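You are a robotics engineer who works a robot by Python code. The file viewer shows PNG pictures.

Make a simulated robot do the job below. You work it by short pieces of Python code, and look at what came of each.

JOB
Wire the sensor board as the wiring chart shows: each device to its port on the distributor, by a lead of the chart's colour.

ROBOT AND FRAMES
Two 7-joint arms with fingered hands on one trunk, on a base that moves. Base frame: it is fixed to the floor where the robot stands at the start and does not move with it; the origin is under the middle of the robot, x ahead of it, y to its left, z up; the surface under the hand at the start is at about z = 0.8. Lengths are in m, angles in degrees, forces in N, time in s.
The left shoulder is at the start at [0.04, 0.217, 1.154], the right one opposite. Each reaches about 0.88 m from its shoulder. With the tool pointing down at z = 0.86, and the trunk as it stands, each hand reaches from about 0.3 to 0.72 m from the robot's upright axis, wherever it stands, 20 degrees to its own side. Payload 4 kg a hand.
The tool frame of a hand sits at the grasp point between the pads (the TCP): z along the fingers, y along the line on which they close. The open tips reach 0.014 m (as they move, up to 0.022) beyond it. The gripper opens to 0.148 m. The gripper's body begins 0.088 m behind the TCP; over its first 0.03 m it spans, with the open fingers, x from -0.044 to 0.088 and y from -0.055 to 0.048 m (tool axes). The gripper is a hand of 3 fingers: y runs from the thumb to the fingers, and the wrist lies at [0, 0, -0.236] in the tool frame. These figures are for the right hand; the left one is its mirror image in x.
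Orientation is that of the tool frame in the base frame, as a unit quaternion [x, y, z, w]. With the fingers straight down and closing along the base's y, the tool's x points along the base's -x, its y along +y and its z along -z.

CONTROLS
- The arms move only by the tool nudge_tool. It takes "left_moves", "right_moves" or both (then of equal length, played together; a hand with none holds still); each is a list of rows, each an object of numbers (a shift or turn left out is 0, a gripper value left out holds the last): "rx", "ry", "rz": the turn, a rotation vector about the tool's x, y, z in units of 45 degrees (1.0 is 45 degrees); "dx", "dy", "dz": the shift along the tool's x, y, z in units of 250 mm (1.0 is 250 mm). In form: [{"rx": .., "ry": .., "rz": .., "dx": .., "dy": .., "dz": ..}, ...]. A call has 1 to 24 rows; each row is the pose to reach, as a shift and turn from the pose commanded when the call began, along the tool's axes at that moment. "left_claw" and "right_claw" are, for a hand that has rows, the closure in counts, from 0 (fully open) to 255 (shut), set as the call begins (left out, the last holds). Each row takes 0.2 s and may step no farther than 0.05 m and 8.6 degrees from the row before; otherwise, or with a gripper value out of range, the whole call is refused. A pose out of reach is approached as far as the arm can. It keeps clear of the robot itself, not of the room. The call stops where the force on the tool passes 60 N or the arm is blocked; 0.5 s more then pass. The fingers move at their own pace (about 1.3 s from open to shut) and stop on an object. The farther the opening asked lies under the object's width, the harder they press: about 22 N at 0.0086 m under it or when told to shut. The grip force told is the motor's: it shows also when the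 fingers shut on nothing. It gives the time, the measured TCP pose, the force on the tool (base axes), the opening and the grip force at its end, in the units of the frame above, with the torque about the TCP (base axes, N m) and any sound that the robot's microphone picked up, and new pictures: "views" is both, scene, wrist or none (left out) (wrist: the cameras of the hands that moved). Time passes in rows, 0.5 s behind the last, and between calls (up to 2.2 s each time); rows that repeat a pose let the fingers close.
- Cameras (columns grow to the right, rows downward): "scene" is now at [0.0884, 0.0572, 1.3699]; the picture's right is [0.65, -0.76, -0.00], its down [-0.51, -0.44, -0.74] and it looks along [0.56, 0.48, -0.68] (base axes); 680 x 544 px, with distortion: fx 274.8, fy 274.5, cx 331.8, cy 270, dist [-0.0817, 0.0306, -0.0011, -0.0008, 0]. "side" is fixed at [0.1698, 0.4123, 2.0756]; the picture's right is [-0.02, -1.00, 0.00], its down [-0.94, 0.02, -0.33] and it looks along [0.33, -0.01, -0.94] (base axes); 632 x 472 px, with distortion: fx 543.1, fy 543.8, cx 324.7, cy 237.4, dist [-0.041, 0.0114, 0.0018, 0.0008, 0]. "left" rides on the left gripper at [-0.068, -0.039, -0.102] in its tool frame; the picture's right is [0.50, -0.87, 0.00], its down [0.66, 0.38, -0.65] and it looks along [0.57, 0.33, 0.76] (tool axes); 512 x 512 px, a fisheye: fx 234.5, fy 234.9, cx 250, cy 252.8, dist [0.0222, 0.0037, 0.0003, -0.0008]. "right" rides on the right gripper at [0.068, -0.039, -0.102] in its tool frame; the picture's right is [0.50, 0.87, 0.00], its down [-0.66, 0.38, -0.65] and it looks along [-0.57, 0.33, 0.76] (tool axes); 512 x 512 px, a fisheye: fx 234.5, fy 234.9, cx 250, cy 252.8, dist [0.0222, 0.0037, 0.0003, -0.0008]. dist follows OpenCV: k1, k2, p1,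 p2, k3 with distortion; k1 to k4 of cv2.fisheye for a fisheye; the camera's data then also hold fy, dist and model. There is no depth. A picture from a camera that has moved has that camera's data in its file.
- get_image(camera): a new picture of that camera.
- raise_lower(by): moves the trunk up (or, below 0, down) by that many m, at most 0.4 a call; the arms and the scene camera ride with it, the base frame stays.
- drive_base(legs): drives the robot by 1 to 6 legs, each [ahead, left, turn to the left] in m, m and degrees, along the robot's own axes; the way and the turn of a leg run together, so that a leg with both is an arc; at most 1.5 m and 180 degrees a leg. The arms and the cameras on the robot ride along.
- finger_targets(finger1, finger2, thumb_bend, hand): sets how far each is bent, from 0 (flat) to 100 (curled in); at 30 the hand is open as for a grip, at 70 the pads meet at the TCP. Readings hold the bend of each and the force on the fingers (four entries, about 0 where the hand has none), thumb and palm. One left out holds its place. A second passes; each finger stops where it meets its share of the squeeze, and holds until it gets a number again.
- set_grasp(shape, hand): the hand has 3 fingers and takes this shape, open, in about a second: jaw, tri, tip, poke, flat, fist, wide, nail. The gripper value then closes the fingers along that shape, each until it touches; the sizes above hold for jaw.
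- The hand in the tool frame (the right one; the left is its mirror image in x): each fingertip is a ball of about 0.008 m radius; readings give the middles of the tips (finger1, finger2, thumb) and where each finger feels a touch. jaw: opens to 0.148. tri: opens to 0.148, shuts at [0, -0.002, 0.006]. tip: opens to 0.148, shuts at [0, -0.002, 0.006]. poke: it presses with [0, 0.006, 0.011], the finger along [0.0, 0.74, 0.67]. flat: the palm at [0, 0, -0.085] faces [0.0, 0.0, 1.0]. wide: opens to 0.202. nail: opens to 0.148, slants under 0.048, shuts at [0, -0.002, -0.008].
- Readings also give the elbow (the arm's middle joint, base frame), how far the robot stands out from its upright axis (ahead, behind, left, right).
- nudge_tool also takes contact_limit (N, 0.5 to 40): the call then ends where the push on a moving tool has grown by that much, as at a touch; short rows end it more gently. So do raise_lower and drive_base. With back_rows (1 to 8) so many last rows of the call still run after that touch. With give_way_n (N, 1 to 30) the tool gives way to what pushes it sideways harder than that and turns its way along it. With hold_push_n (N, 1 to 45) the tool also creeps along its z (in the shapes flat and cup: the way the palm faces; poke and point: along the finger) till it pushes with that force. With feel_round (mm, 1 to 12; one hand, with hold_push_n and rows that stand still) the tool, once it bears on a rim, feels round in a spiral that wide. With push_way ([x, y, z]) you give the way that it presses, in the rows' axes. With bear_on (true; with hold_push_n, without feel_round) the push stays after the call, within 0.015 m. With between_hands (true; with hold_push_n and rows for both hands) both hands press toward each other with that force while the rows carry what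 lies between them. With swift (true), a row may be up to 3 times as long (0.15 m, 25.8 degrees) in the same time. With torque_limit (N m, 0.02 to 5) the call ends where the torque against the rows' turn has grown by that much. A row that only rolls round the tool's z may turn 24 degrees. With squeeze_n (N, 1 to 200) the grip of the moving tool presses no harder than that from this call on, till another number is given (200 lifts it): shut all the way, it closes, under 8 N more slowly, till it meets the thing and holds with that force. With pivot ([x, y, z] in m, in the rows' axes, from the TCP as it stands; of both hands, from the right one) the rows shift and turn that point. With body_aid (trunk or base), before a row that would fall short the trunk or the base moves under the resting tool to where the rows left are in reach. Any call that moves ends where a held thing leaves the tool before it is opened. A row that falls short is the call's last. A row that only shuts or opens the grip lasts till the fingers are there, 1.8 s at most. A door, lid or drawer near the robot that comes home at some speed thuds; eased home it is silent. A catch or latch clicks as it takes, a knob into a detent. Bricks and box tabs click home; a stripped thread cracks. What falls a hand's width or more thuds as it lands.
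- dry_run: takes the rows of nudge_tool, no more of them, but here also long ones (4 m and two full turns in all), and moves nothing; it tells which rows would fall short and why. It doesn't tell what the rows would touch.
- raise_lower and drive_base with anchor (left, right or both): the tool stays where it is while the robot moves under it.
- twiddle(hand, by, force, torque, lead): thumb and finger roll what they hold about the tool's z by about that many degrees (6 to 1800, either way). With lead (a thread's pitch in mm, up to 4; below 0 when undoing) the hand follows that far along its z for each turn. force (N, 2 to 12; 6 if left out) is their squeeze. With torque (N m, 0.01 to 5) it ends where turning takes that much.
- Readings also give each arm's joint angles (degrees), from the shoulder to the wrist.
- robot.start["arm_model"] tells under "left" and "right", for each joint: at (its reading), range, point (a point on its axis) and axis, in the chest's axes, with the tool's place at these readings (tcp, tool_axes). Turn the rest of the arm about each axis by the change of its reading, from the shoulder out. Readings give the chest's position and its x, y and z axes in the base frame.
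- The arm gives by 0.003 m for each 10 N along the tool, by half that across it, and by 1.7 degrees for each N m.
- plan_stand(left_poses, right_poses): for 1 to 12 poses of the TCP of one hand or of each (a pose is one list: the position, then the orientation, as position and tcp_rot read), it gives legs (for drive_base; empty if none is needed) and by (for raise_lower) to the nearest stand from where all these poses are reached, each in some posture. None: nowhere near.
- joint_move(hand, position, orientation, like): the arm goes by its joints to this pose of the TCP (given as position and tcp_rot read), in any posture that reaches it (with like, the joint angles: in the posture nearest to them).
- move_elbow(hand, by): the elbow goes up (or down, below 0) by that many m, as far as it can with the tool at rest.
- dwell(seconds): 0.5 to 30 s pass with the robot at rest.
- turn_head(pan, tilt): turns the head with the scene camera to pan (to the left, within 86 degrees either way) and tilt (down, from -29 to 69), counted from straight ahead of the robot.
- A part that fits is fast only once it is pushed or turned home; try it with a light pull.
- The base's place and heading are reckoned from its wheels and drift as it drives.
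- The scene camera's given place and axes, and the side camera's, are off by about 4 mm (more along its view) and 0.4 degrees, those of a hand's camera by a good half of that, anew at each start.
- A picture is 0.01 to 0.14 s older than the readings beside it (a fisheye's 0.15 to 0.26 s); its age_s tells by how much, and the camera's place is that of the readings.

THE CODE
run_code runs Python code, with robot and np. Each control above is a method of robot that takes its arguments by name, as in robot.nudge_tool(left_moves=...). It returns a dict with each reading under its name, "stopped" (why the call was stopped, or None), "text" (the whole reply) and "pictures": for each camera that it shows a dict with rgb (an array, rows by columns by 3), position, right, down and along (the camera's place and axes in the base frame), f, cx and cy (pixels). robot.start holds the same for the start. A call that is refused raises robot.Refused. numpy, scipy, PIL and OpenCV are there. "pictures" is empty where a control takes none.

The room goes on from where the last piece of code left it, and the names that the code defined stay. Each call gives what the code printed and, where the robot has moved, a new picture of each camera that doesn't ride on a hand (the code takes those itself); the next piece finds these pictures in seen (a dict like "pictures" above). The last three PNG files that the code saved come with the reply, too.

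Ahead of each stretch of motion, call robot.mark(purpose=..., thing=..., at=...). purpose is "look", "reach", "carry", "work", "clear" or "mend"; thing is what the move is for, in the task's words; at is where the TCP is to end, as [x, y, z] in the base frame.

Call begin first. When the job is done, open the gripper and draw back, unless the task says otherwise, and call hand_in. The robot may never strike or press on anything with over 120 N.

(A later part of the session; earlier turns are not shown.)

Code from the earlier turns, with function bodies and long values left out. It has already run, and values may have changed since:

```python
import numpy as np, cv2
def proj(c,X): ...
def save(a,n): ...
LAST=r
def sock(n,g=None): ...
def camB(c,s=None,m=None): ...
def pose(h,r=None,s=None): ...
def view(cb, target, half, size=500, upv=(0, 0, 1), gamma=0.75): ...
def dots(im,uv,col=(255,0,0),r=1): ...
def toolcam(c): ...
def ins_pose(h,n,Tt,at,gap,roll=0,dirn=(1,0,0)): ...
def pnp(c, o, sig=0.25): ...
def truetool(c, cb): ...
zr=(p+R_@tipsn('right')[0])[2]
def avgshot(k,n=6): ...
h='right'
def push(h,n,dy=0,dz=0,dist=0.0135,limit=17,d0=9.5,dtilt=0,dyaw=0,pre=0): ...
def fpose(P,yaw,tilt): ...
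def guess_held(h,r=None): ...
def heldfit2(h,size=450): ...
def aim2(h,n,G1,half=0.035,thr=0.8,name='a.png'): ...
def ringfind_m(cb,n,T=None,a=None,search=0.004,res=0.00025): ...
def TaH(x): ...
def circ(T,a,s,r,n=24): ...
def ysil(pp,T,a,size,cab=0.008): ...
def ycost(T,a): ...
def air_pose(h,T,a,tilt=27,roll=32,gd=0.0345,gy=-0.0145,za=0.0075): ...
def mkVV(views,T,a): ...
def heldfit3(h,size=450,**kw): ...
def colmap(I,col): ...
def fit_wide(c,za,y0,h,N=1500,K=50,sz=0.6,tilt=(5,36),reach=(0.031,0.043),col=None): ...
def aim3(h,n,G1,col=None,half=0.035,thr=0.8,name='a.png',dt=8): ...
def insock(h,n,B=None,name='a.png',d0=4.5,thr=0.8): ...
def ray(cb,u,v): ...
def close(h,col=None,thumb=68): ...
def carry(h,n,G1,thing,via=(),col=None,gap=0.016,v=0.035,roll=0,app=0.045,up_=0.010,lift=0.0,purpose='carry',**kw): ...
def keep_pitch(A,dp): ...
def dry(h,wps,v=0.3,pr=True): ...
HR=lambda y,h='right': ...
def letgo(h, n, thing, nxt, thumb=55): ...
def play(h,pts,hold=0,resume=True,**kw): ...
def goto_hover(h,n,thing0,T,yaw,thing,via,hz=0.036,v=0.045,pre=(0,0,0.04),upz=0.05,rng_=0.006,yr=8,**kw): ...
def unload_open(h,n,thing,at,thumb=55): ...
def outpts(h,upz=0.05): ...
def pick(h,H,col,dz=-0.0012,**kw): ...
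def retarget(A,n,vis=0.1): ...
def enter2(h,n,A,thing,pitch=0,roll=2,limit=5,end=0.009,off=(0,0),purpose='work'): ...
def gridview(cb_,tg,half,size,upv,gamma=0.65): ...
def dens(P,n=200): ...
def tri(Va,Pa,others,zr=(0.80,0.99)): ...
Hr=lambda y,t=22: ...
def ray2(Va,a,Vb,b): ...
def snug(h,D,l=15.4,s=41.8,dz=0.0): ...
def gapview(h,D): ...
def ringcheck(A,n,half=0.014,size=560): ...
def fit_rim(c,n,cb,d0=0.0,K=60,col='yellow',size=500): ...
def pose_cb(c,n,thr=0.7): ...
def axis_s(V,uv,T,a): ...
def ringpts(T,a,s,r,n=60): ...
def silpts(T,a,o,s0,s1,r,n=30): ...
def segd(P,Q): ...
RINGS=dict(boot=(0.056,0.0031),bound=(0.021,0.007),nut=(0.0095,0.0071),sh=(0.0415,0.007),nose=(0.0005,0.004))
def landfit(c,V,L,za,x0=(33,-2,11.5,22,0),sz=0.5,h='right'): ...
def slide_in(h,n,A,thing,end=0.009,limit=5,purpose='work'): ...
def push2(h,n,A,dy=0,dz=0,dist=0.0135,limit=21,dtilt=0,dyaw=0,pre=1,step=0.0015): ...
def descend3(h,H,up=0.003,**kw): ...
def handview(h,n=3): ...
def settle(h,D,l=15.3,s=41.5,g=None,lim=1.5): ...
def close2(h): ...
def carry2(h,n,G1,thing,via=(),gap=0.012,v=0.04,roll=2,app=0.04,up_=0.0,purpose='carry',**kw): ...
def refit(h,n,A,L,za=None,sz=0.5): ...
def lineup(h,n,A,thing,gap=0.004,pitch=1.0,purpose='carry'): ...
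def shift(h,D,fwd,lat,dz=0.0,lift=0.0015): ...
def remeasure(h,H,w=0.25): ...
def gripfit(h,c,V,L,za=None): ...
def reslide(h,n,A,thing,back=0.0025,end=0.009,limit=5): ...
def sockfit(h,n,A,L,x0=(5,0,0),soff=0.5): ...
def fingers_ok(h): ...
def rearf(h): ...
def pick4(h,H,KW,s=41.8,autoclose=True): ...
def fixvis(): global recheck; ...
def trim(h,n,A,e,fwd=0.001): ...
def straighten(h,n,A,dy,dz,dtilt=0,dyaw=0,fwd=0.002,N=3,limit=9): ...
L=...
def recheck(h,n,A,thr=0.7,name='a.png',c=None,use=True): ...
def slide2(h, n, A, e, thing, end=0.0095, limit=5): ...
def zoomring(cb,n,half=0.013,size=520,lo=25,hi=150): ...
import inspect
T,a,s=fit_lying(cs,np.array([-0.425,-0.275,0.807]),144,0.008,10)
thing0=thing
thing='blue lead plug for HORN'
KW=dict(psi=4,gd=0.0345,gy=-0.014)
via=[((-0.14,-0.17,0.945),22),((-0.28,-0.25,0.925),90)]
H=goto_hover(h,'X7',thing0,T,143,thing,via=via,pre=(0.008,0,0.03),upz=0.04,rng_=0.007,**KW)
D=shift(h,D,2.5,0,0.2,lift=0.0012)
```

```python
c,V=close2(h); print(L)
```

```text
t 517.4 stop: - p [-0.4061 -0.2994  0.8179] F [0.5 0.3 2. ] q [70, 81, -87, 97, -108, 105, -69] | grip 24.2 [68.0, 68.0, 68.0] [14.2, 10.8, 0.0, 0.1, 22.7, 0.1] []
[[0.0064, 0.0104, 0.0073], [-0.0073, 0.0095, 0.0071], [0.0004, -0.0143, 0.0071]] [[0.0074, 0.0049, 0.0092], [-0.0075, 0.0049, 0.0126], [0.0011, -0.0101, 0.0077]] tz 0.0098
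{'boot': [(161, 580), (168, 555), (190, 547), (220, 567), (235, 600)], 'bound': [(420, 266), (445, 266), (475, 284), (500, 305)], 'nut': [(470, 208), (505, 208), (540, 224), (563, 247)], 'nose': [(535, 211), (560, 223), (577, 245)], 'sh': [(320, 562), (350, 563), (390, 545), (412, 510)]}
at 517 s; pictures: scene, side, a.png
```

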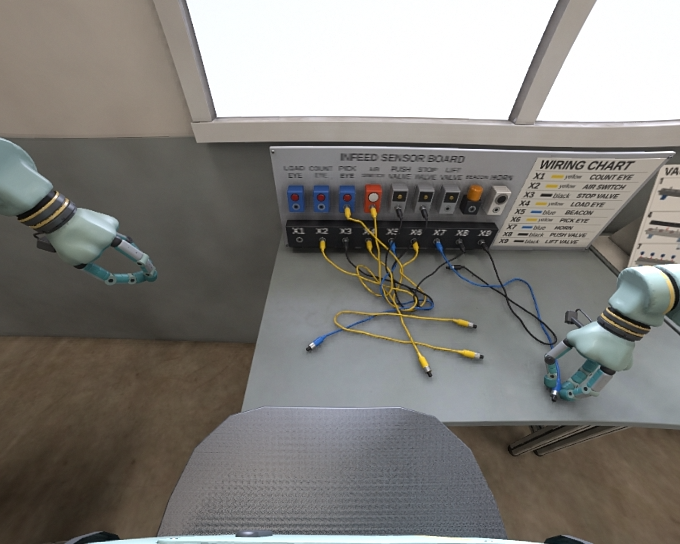

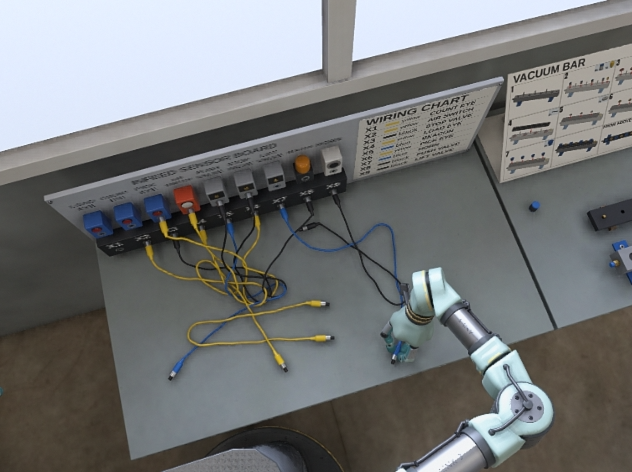

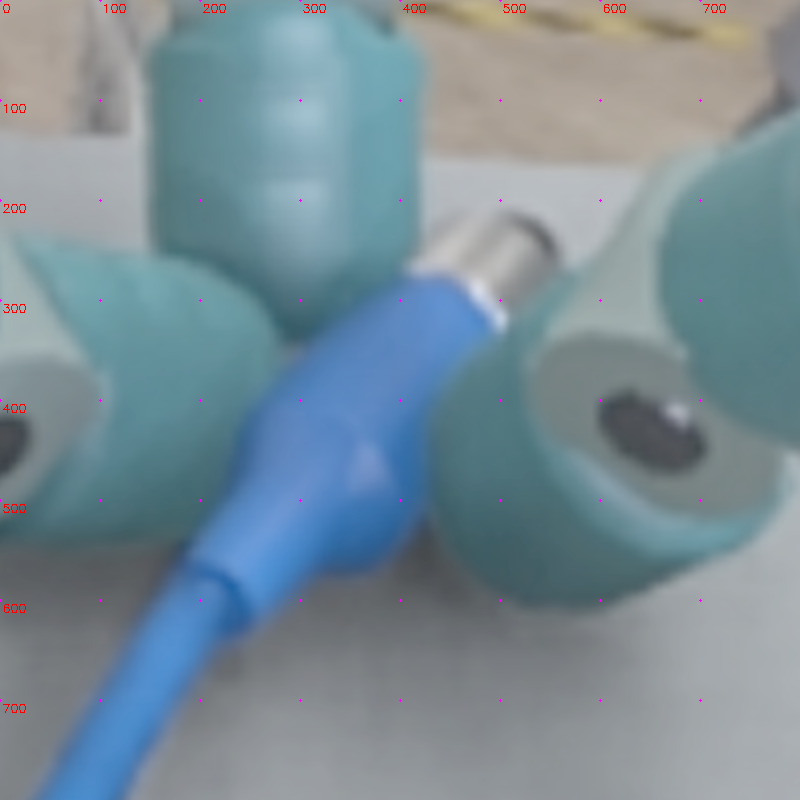

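```python
L=dict(boot=[(183,572),(195,560),(215,565),(238,588),(251,618)],bound=[(420,276),(445,276),(470,293),(492,320)],nut=[(462,215),(490,213),(520,228),(545,255)],nose=[(520,213),(543,226),(558,250)],sh=[(325,572),(355,572),(390,555),(415,520)])
G1=gripfit(h,c,V,L)
n='D9'; pi_,Ri=ins_pose(h,n,G1['Tt'],G1['at'],0.012,2); print(pi_,sock(n))
p0,R0=pose(h)
via=[(p0+[0.004,-0.004,0.04],143),((-0.33,-0.43,0.90),105),((-0.20,-0.47,0.96),50),((-0.13,-0.34,0.985),8)]
dry(h,[(np.array(q),HR(y)) for q,y in via]+[(pi_,Ri),(pi_+[0.024,0,0],Ri)])
```

```text
s0,y,za,tilt,yaw [31.2 -1.8 11.7 23.   2.7] cost 10.0 sd [0.4 0.2 0.5 0.4 0.4] Tt [-28.7  -0.4  23.9] reach 35.7
pitch 0.9
[-0.0477 -0.2612  0.9817] [ 0.     -0.2637  0.971 ]
9 every row is in reach
at 517 s; pictures: scene, side, b.png
```

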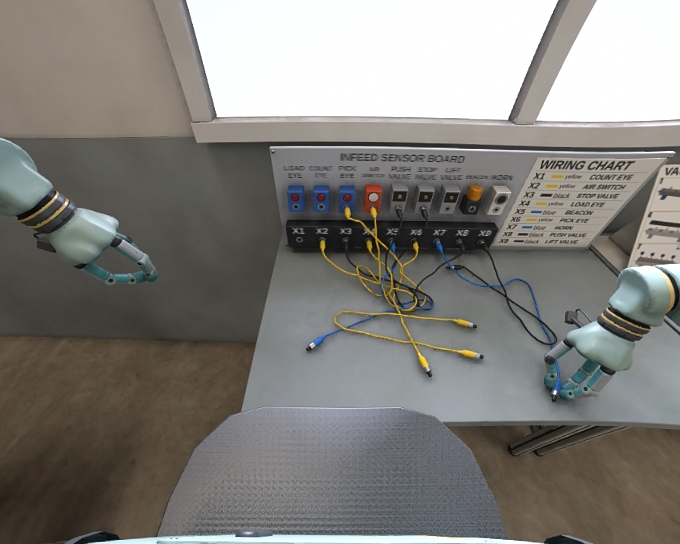

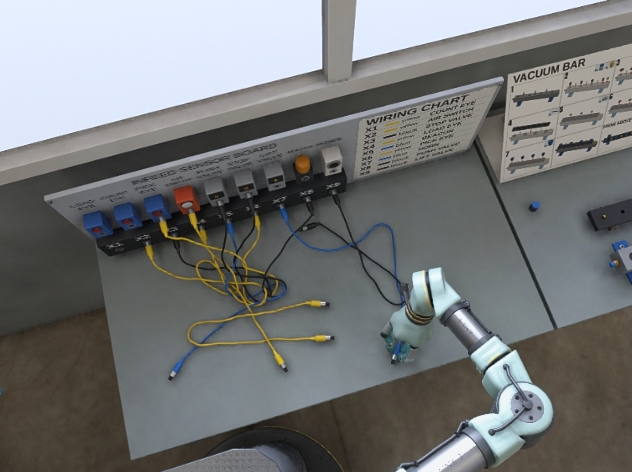

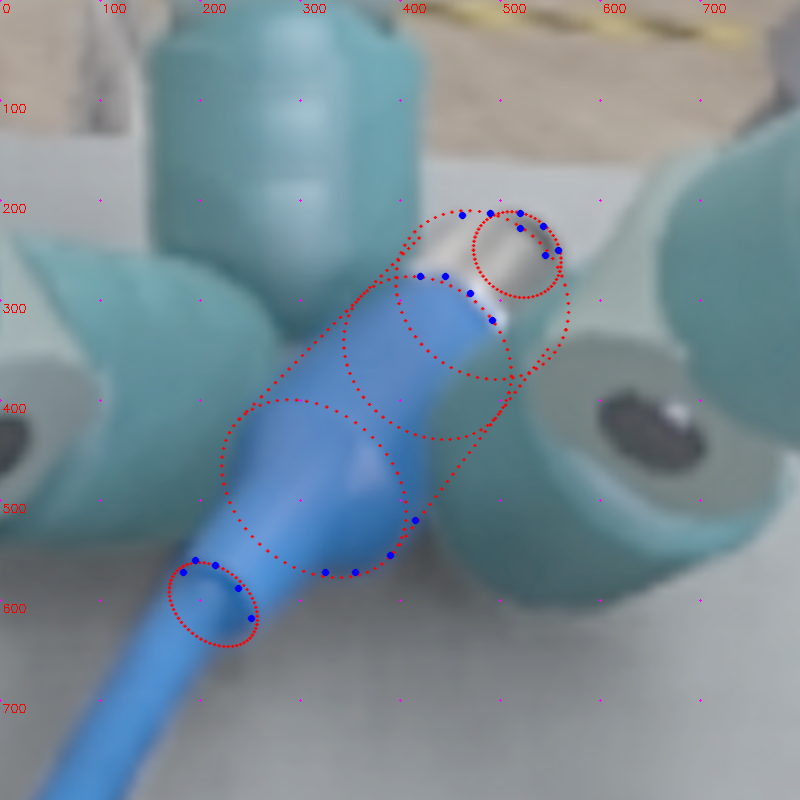

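```python
A=carry2(h,n,G1,thing,via=via,blend=0.04,up_=0.0,v=0.04)
```

```text
t 523.4 stop: - p [-0.0484 -0.2642  0.9804] F [ 0.4 -1.2  0.5] q [85, 47, -68, 65, -141, 101, 77] | grip 22.5 [67.0, 68.0, 68.0] [11.2, 11.3, 0.1, 0.0, 21.6, 0.0] []
[[0.0064, 0.0104, 0.0073], [-0.0073, 0.0095, 0.0071], [0.0004, -0.0143, 0.0071]] tz 0.0102 (was 0.0098)
[] rms 0.00 tcp [-0.0483 -0.2652  0.9799] | ring (array([ 0. , -4. , -1.2]), 0.89, 0.13)
tip-socket [-12.6   0.   -0.7] yaw -0.1 pitch -0.2 read [-0.0484 -0.2642  0.9804] [[0.0075, 0.0053, 0.0084], [-0.0069, 0.0046, 0.0141], [-0.0001, -0.0082, 0.0081]]
at 523 s; pictures: scene, side, a.png
```

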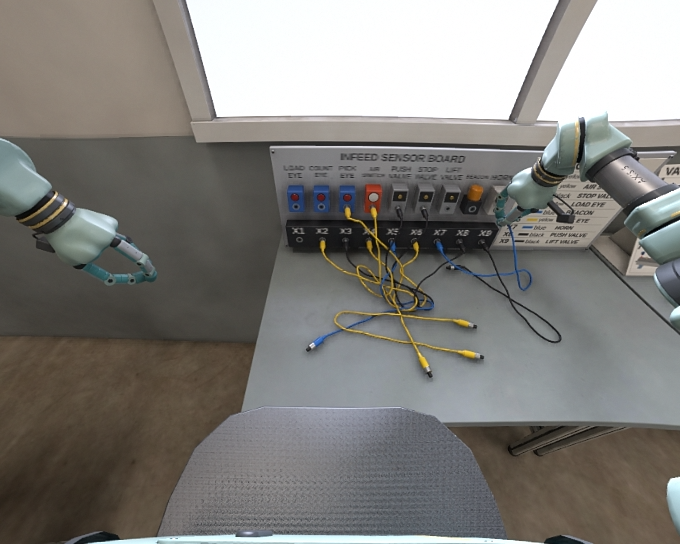

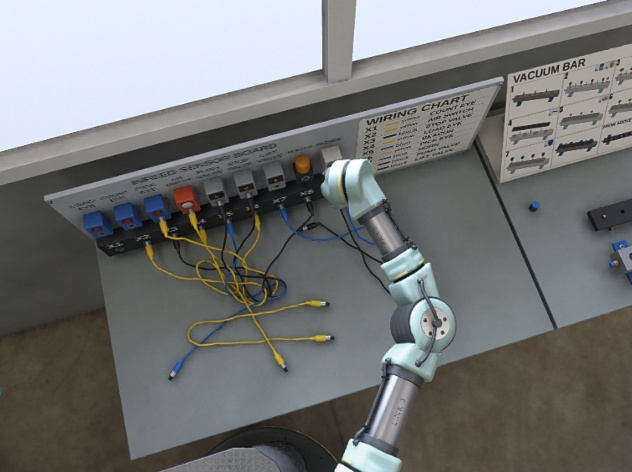

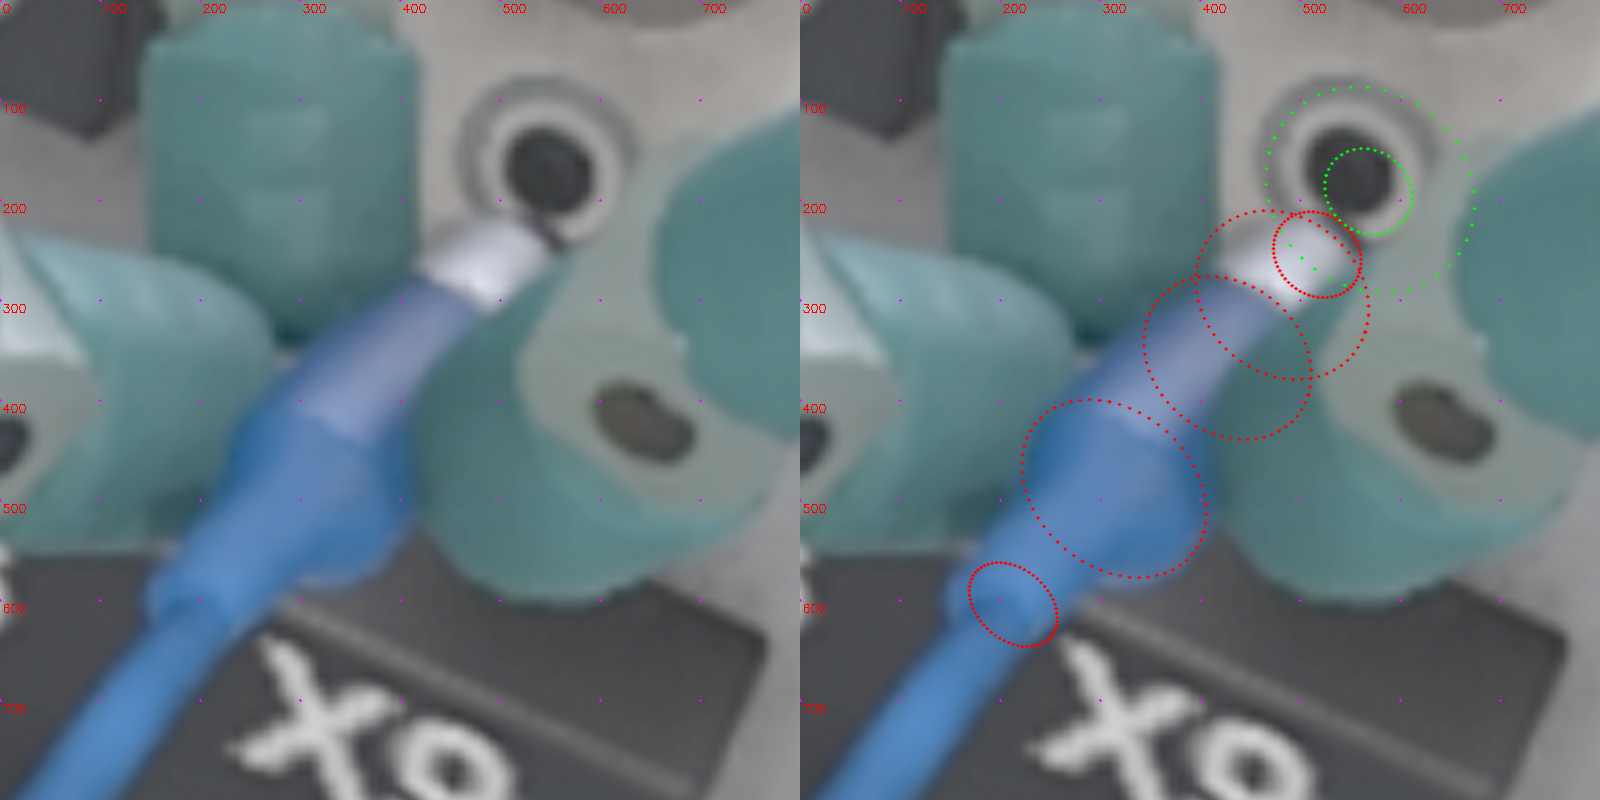

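```python
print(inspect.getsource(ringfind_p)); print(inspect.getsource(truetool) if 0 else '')
c=A['c']; cb0,d,rms=pnp(c,{})
def zr(cb,n,half=0.016,size=520):
    im,pp=view(cb,sock(n),half,size,gamma=0.9); im2=im.copy(); an=np.linspace(0,6.28,40)
    for r_ in (0.010,0.0068,0.0042): dots(im2,pp(sock(n)+r_*np.c_[0*an,np.cos(an),np.sin(an)]),(0,255,0))
    return np.vstack([im,im2])
save(np.hstack([zr(cb0,'D9'),zr(cb0,'D8'),zr(cb0,'D7')]),'a.png'); save(c['rgb'],'b.png')
```

```text
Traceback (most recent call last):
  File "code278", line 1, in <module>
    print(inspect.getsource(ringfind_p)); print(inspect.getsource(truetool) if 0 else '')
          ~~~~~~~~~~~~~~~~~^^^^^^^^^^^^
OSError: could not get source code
at 523 s; pictures: none, as the robot has not moved
```

```python
c=A['c']; cb0,d,rms=pnp(c,{})
def zr(cb,n,half=0.016,size=520):
    im,pp=view(cb,sock(n),half,size,gamma=0.9); im2=im.copy(); an=np.linspace(0,6.28,40)
    for r_ in (0.010,0.0068,0.0042): dots(im2,pp(sock(n)+r_*np.c_[0*an,np.cos(an),np.sin(an)]),(0,255,0))
    return np.vstack([im,im2])
save(np.hstack([zr(cb0,'D9'),zr(cb0,'D8'),zr(cb0,'D7')]),'a.png'); save(c['rgb'],'b.png')
print([ (k,np.round(sock(k),4)) for k in ['D6','D7','D8','D9','X9']])
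```

```text
[('D6', array([ 0.    , -0.0659,  0.971 ])), ('D7', array([ 0.    , -0.1318,  0.971 ])), ('D8', array([ 0.    , -0.1977,  0.971 ])), ('D9', array([ 0.    , -0.2637,  0.971 ])), ('X9', array([ 0.    , -0.2637,  0.8611]))]
at 523 s; pictures: a.png, b.png
```

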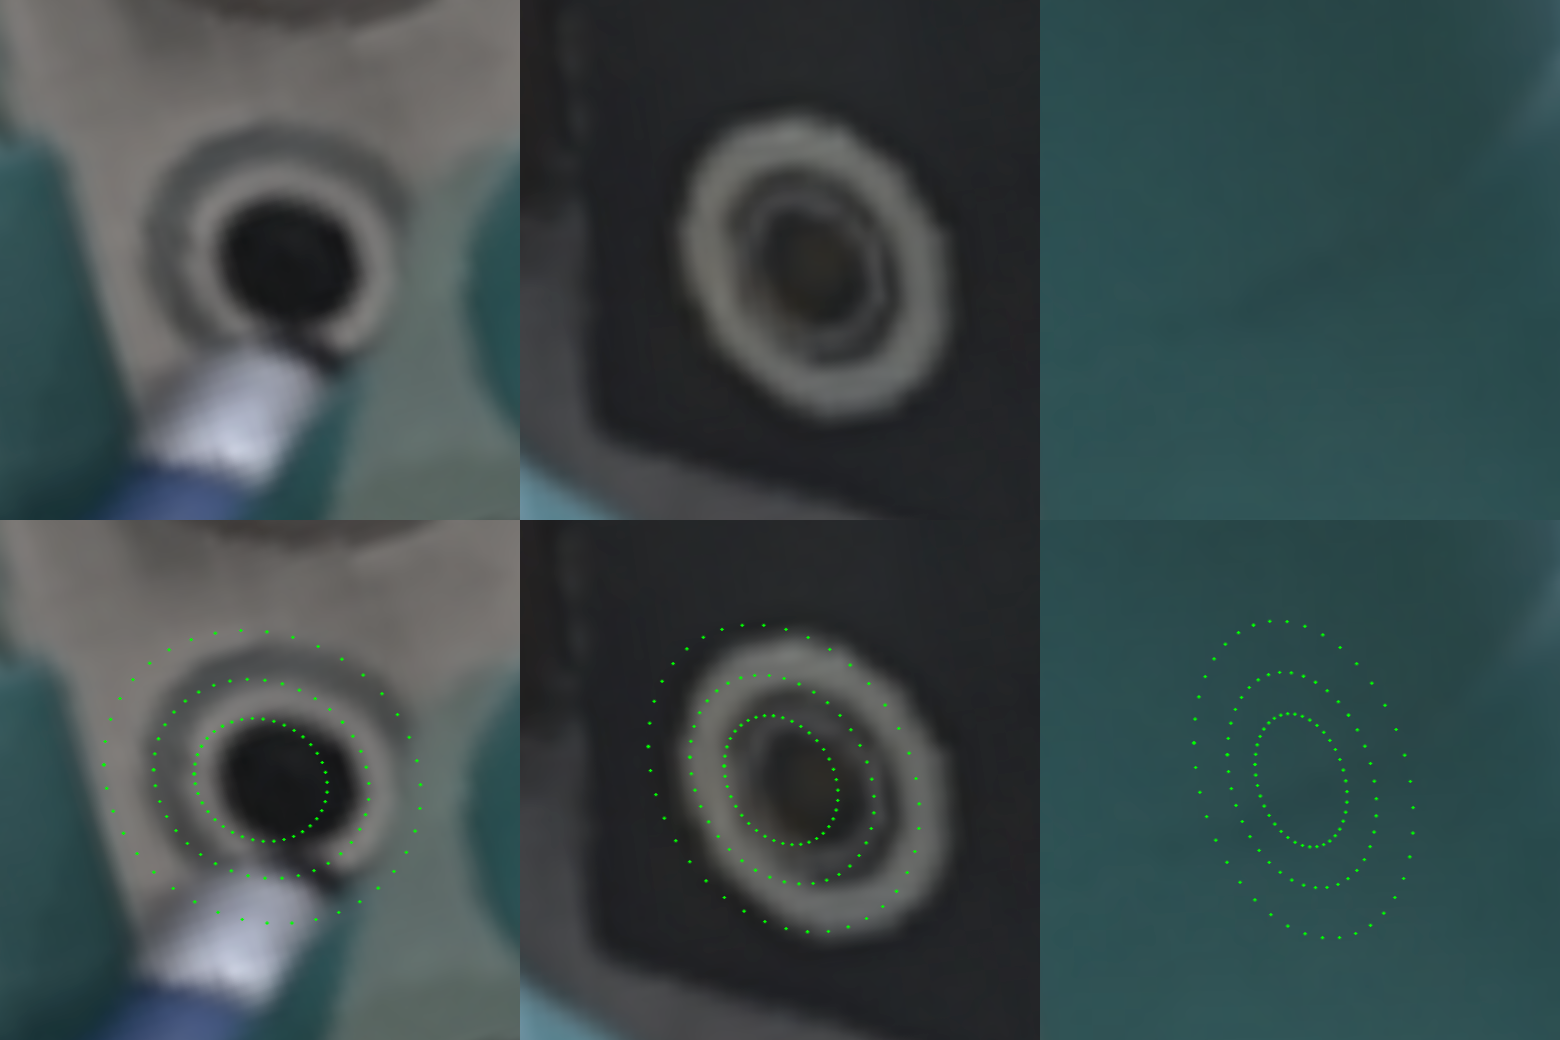

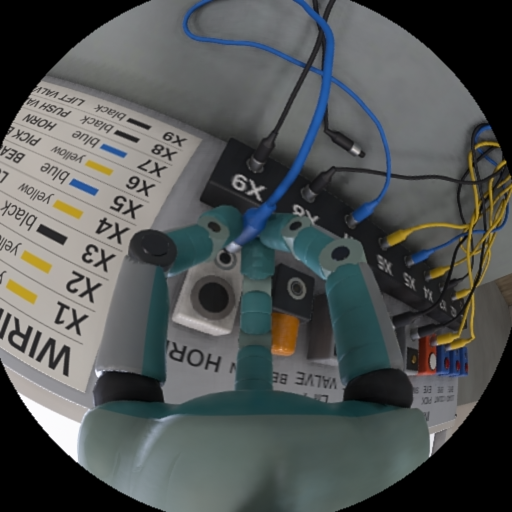

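```python
from scipy.ndimage import map_coordinates
if 'ringfind_p0' not in globals(): ringfind_p0=ringfind_p
def holefind(cb,n,T,a,poly=None,search=0.004):
    g=cb['rgb'].astype(float).mean(2); an=np.linspace(0,2*np.pi,48,endpoint=False); best=None
    # mask of the plug and thumb in the picture
    M=np.zeros((512*4,512*4),np.uint8)
    for s0,s1,r in [(0,0.0095,0.0046),(0.0095,0.0415,0.0082)]:
        P=np.vstack([ringpts(T,a,s0,r),ringpts(T,a,s1,r)]); cv2.fillConvexPoly(M,cv2.convexHull((proj(cb,P)*4).astype(np.int32)),1)
    if poly is not None: cv2.fillPoly(M,[(np.array(poly)*4).astype(np.int32)],1)
    for dy in np.arange(-search,search+1e-5,0.0001):
        for dz in np.arange(-search,search+1e-5,0.0001) if abs(round(dy*1e4))%1==0 else []:
            C=sock(n)+[0,dy,dz]; U=np.c_[0*an,np.cos(an),np.sin(an)]; q=proj(cb,np.vstack([C+0.0035*U,C+0.0053*U]))
            m=M[np.clip((q[:,1]*4).astype(int),0,2047),np.clip((q[:,0]*4).astype(int),0,2047)]==0; m=m[:48]&m[48:]
            if m.sum()<10: continue
            v=map_coordinates(g,[q[:,1],q[:,0]],order=1); e=(v[48:]-v[:48])[m]; sc=e.mean()-0.5*e.std()
            if best is None or sc>best[0]: best=(sc,np.array([0,dy,dz]),m.mean())
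    return None if best is None else dict(d=best[1],sc=best[0]/50,vis=best[2])
def ringfind_p(cb,n,T,a,poly=None,**kw):
    return holefind(cb,n,T,a,poly) if n=='D9' else ringfind_p0(cb,n,T,a,poly=poly,**kw)
print(RINGS)
A=recheck(h,n,G1,c=A['c'])
L=dict(boot=[(147,600),(158,576),(180,572),(210,585),(232,618)],bound=[(420,277),(445,283),(470,300),(485,315)],nut=[(455,225),(490,220),(520,228),(545,252)],nose=[(520,215),(545,228),(565,250)],sh=[(300,583),(345,585),(385,565),(412,525)])
A1=refit(h,n,A,L,za=0.0116)
```

```text
{'boot': (0.056, 0.0031), 'bound': (0.021, 0.007), 'nut': (0.0092, 0.0076), 'sh': (0.0415, 0.007), 'nose': (0.0005, 0.004)}
[] rms 0.00 tcp [-0.0483 -0.2652  0.9799] | ring (array([ 0. , -1.8, -0.1]), np.float64(1.36), np.float64(0.62))
tip-socket [-12.6  -2.1  -1.8] yaw -0.1 pitch -0.2 read [-0.0484 -0.2642  0.9804] [[0.0075, 0.0053, 0.0084], [-0.0069, 0.0046, 0.0141], [-0.0001, -0.0082, 0.0081]]
s0,y,za,tilt,yaw [29.5 -2.5 11.  22.6  0.6] cost 14.3 sd [0.4 0.2 0.4 0.4 0.4] Tt [-27.3  -2.2  22.4] reach 33.7
tip-socket [-14.6  -3.9  -0.9] yaw -2.1 pitch 0.2
at 523 s; pictures: a.png, b.png
```

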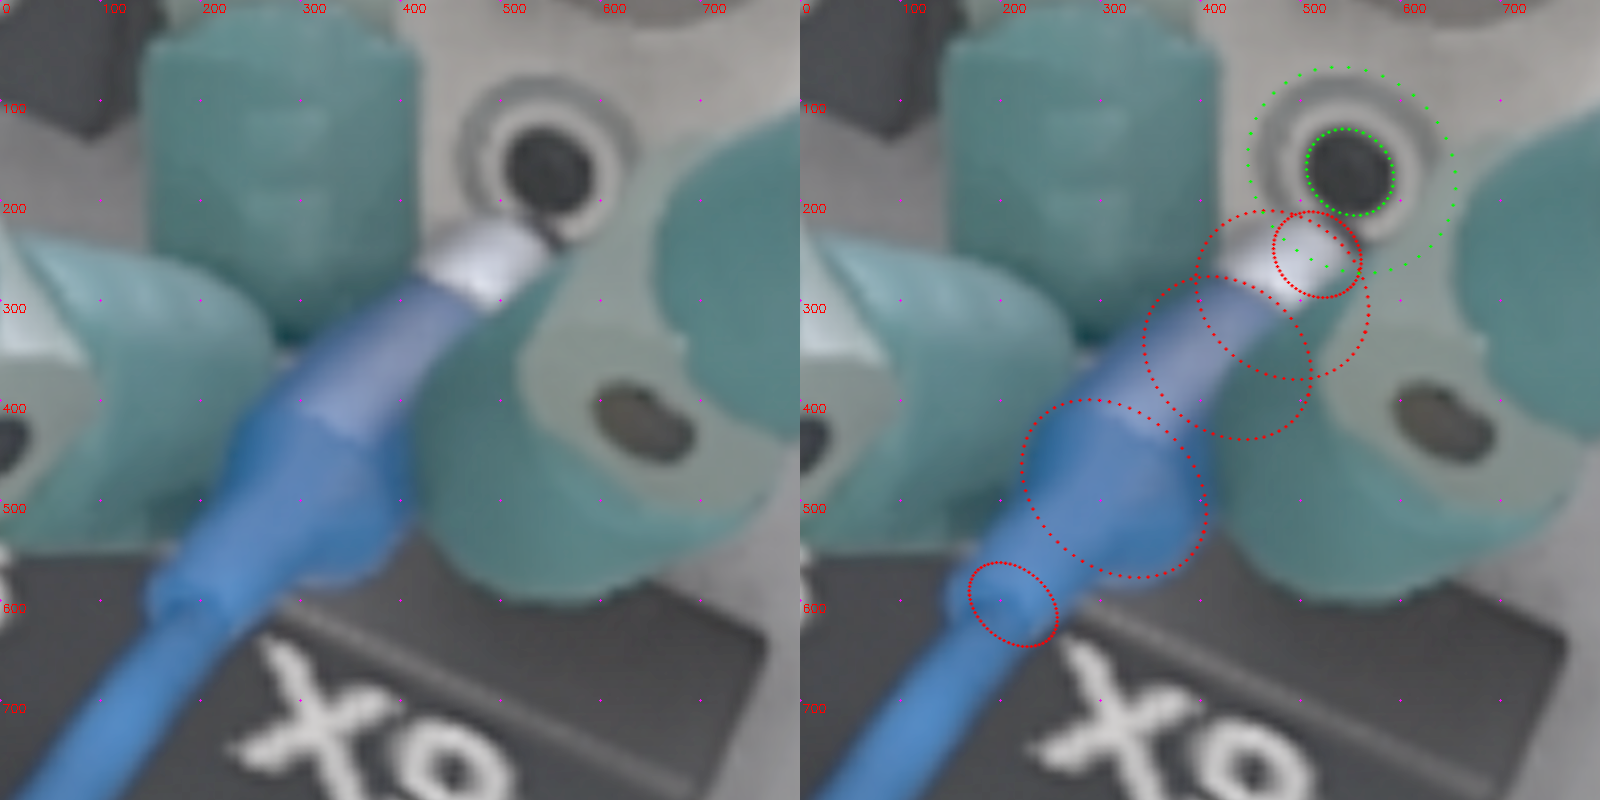

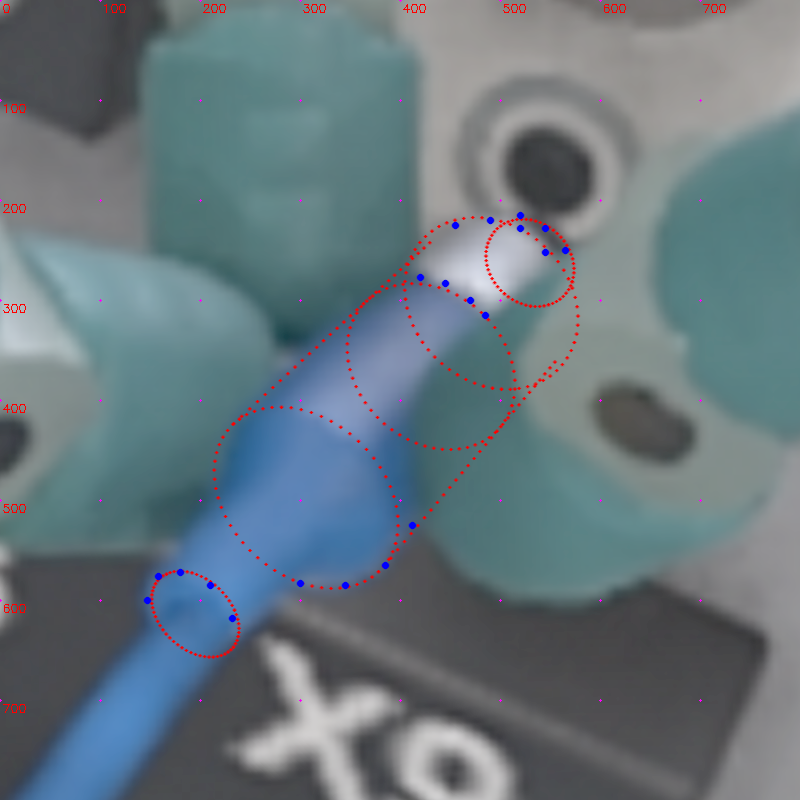

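```python
A1=refit(h,n,A,L,za=0.0118,sz=0.3)
A2=lineup(h,n,A1,thing,gap=0.0045,pitch=1.5)
```

```text
s0,y,za,tilt,yaw [30.  -2.3 11.5 22.3  0.5] cost 15.4 sd [0.3 0.2 0.3 0.3 0.4] Tt [-27.8  -2.1  22.9] reach 34.4
tip-socket [-13.9  -3.8  -1.2] yaw -2.3 pitch 0.5
move [9.1 2.4 0.6] turn 2.5 tilt 23.9
t 524.3 stop: - p [-0.0387 -0.263   0.9805] F [ 0.4 -0.2 -0.5] q [85, 46, -68, 63, -140, 99, 75] | grip 22.1 [67.0, 68.0, 68.0] [11.2, 11.2, 0.0, 0.1, 21.5, 0.0] []
[] rms 0.00 tcp [-0.0379 -0.262   0.9819] | ring (array([ 0. , -0. ,  1.5]), np.float64(0.9), np.float64(0.31))
tip-socket [-3.3 -1.3 -0.3] yaw -0.4 pitch 1.6 read [-0.0387 -0.263   0.9805] [[0.0066, 0.0051, 0.0082], [-0.0069, 0.0051, 0.0138], [-0.0003, -0.0095, 0.0077]]
at 524 s; pictures: scene, side, b.png, a.png
```

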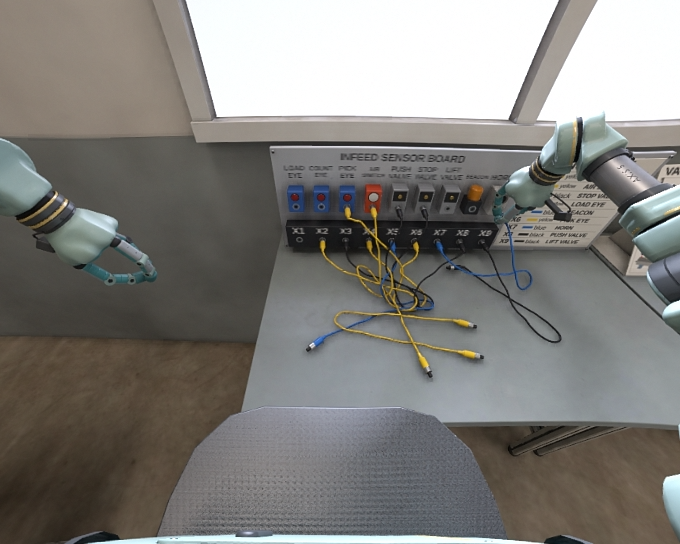

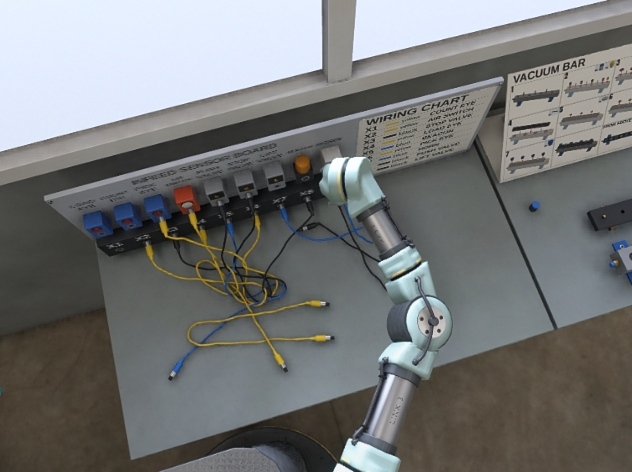

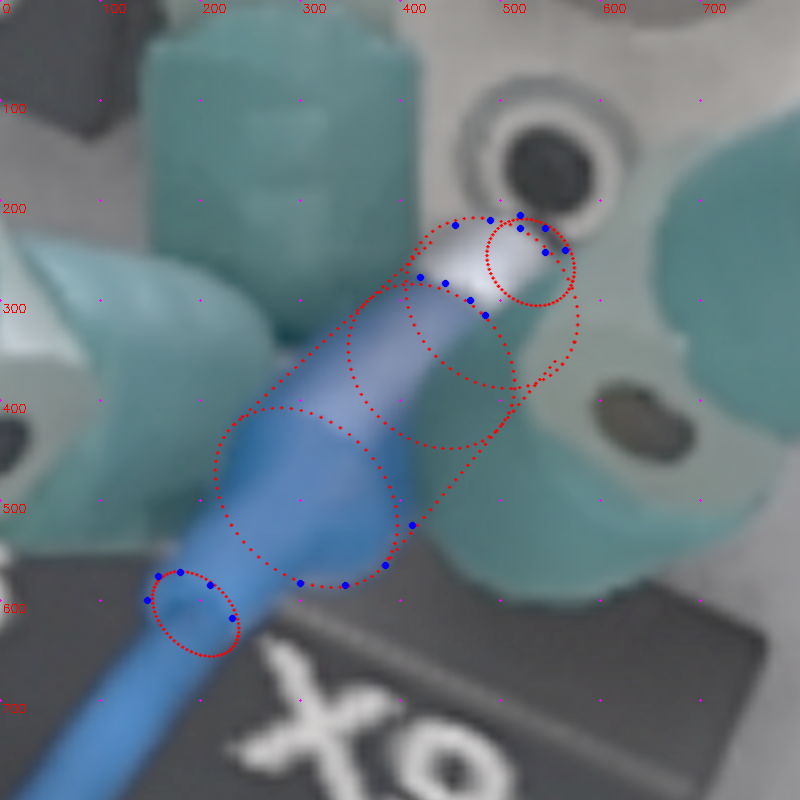

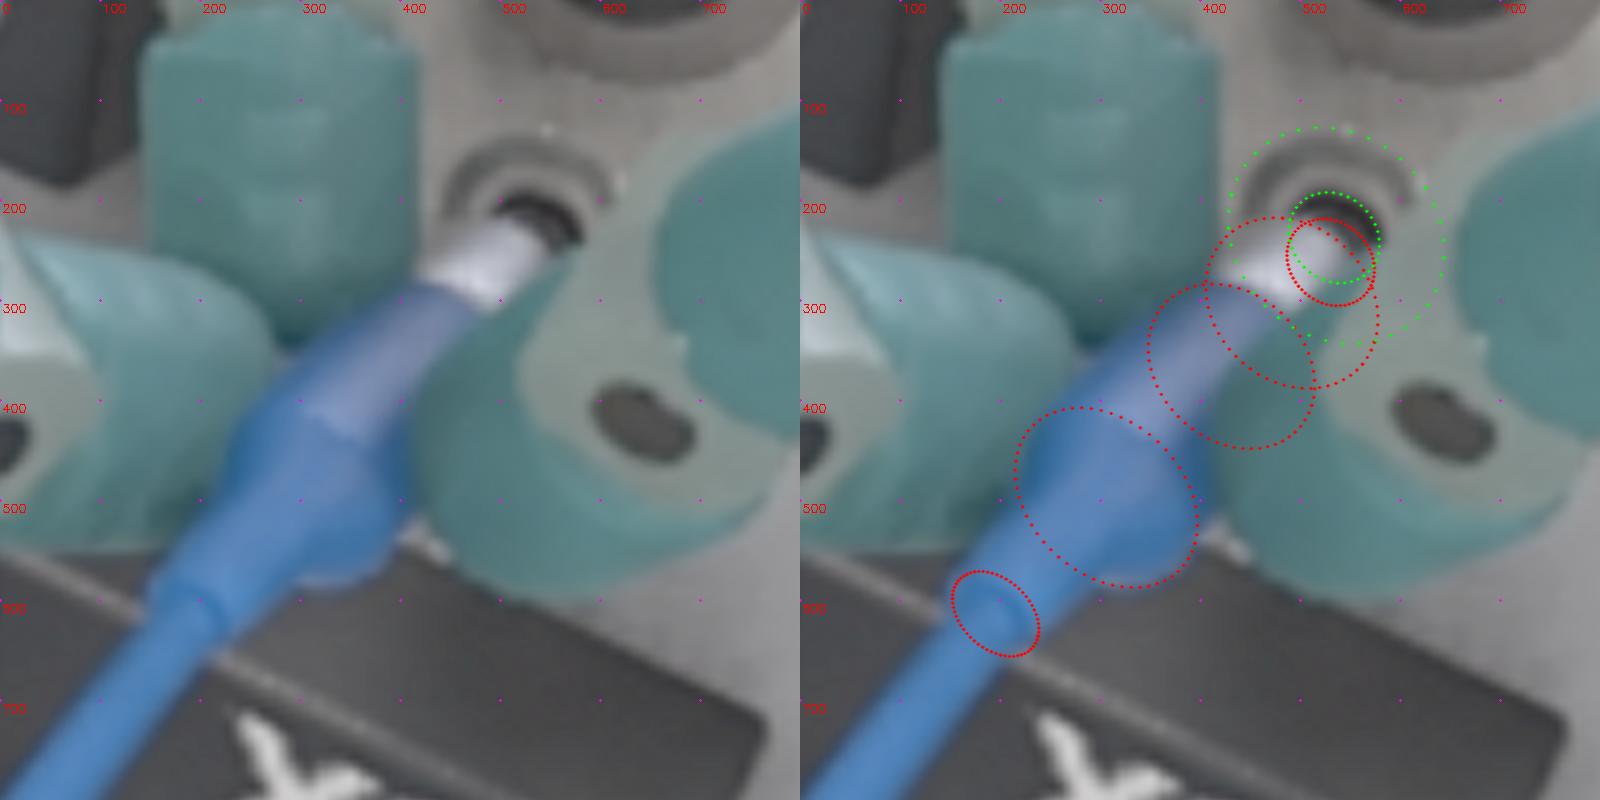

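```python
A3=slide2(h,n,A2,(-3.3,-1.6,0.2),thing)
```

```text
t 526.5 stop: stopped in row 9 (right hand): the force on the tool changed by as much as  p [-0.0301 -0.2606  0.9822] F [-1.9 -0.1 -0.5] q [86, 44, -68, 60, -140, 98, 74] | grip 21.4 [67.0, 68.0, 68.0] [11.2, 10.4, 0.1, 0.0, 21.4, 0.0] []
stopped in row 9 (right hand): the force on the tool changed by as much as was asked; the commanded pose now lies on the row's line, as far along as the tool got [[0.0079, 0.0096, 0.0082], [-0.0058, 0.0091, 0.0062], [0.0004, -0.0129, 0.0067]]
[] rms 0.00 tcp [-0.0302 -0.2598  0.9819] | ring (array([0. , 4. , 3.3]), np.float64(0.21), np.float64(0.21))
  ring not used
tip-socket [4.4 0.8 1.3] yaw -0.6 pitch 1.5 read [-0.0301 -0.2606  0.9822] [[0.0084, 0.0052, 0.0079], [-0.0058, 0.0048, 0.015], [0.0001, -0.0093, 0.0081]]
at 527 s; pictures: scene, side, a.png
```

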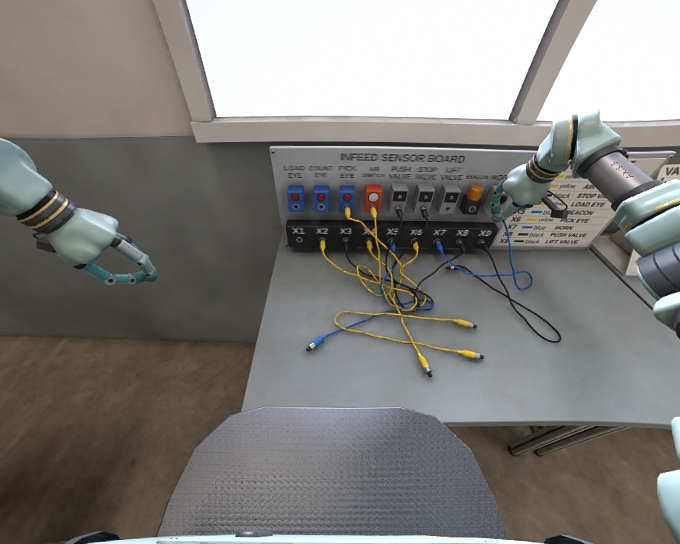

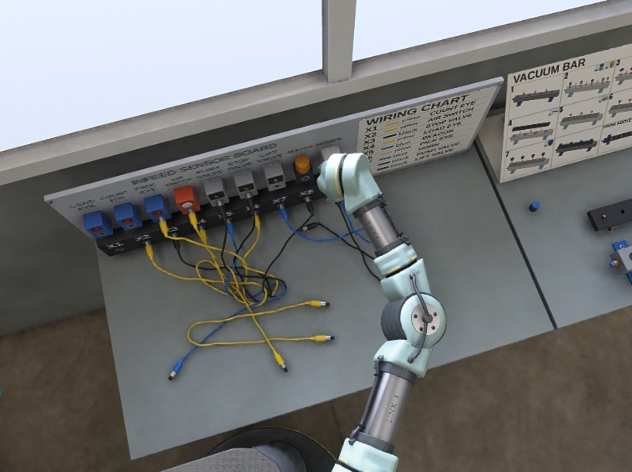

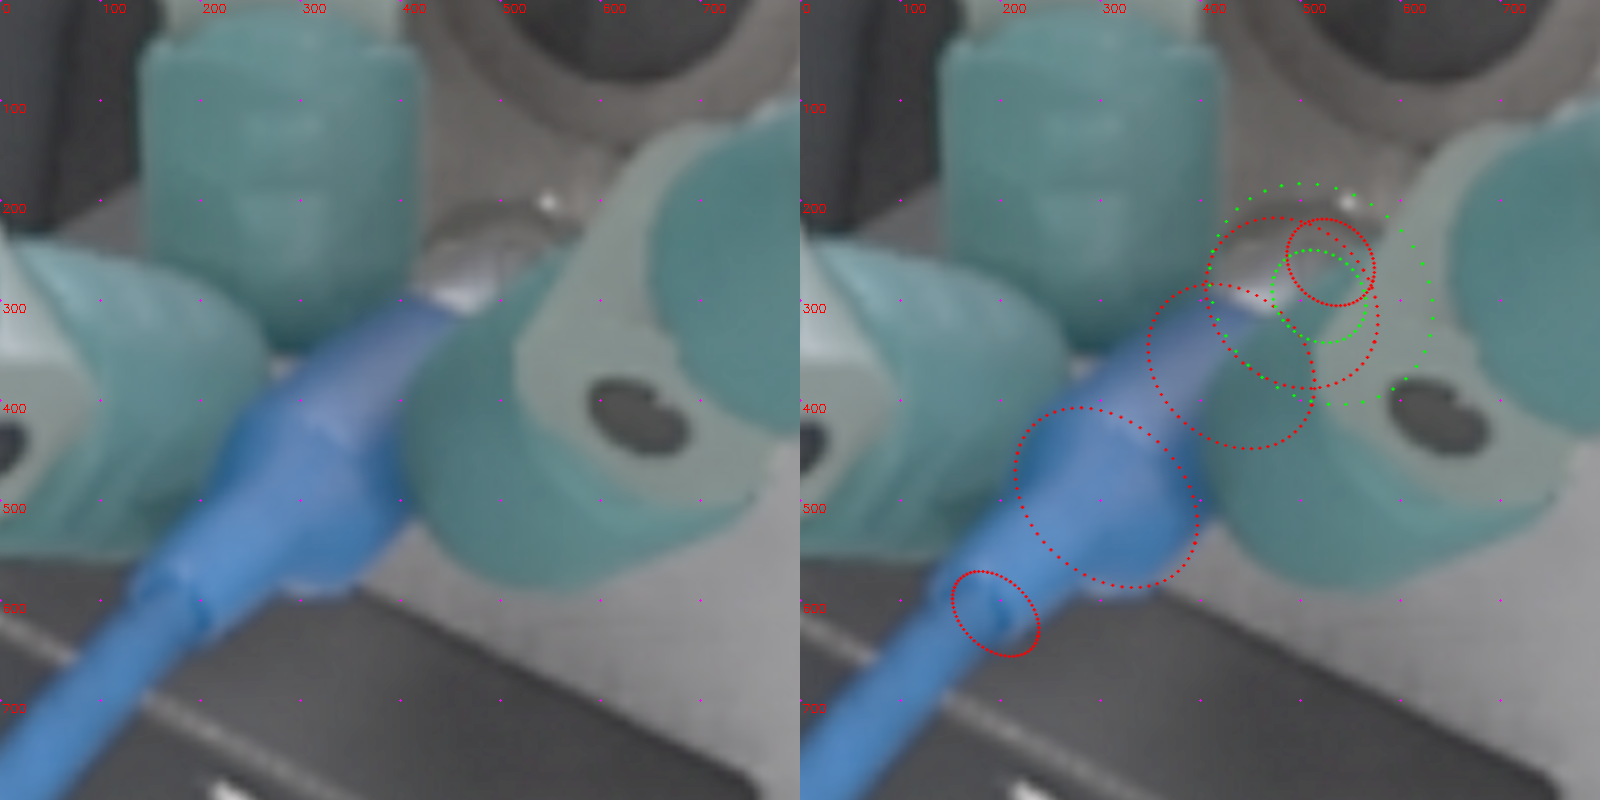

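```python
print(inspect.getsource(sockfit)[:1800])
c=avgshot(h,8); c=dict(A3['c'],rgb=c['rgb']); A3['c']=c; cb=dict(A3['cb'],rgb=c['rgb']); A3['cb']=cb
p,R=toolcam(c); V=gridview(camB(c),p+R@[-0.004,-0.002,0.014],0.03,800,-R[:,2],gamma=1)
g=V[0].astype(float).mean(2); g=np.clip((g-35)/(120-35),0,1)*255; g=g.astype(np.uint8)[100:400,350:650]; g=cv2.resize(g,(900,900),interpolation=cv2.INTER_CUBIC)
save(np.repeat(g[...,None],3,2),'a.png')
```

```text
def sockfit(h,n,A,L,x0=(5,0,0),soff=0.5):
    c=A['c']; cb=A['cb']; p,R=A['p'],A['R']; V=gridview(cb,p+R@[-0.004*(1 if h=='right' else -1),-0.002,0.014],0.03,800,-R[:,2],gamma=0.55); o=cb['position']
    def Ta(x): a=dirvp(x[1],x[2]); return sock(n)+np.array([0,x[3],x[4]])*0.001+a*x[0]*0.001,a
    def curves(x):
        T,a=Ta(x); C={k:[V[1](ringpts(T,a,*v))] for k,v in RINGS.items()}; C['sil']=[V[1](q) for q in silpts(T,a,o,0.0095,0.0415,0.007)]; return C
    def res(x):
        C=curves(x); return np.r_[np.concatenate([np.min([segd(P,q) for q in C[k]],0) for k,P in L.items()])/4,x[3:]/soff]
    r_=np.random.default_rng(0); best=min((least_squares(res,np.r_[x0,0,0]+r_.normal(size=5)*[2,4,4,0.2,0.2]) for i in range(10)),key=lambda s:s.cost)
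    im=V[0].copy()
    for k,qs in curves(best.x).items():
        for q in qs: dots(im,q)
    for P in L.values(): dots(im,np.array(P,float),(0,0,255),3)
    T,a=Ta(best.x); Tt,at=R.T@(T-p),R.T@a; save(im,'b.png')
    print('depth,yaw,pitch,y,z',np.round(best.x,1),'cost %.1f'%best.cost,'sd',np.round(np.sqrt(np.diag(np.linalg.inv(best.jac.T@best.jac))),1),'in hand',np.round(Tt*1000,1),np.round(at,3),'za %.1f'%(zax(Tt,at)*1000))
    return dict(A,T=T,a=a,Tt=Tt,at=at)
at 527 s; pictures: a.png
```

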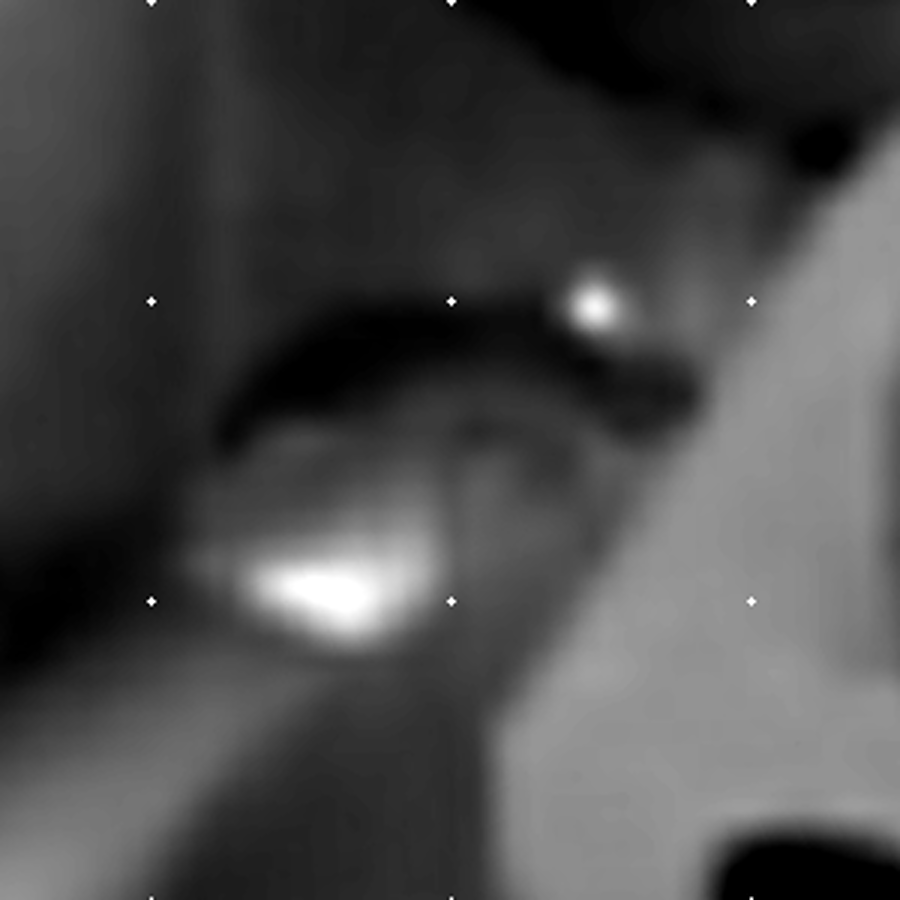

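```python
B=dict(A3,cb=dict(A3['cb'],position=A3['cb']['position']+[0,0,0.0005]),p=A3['p']+[0,0,0.0005])
L=dict(boot=[(130,598),(140,575),(165,568),(190,588),(210,625)],bound=[(415,292),(440,303),(460,318)],nut=[(432,246),(455,238),(480,242)],sh=[(290,592),(330,598),(375,578),(405,535)])
B1=sockfit(h,n,B,L)
```

```text
depth,yaw,pitch,y,z [ 2.3 -2.2 -0.7 -0.3  0.8] cost 21.3 sd [1.  0.6 0.8 0.3 0.4] in hand [-25.4  -3.3  23. ] [-0.909 -0.019  0.416] za 11.4
at 527 s; pictures: b.png
```

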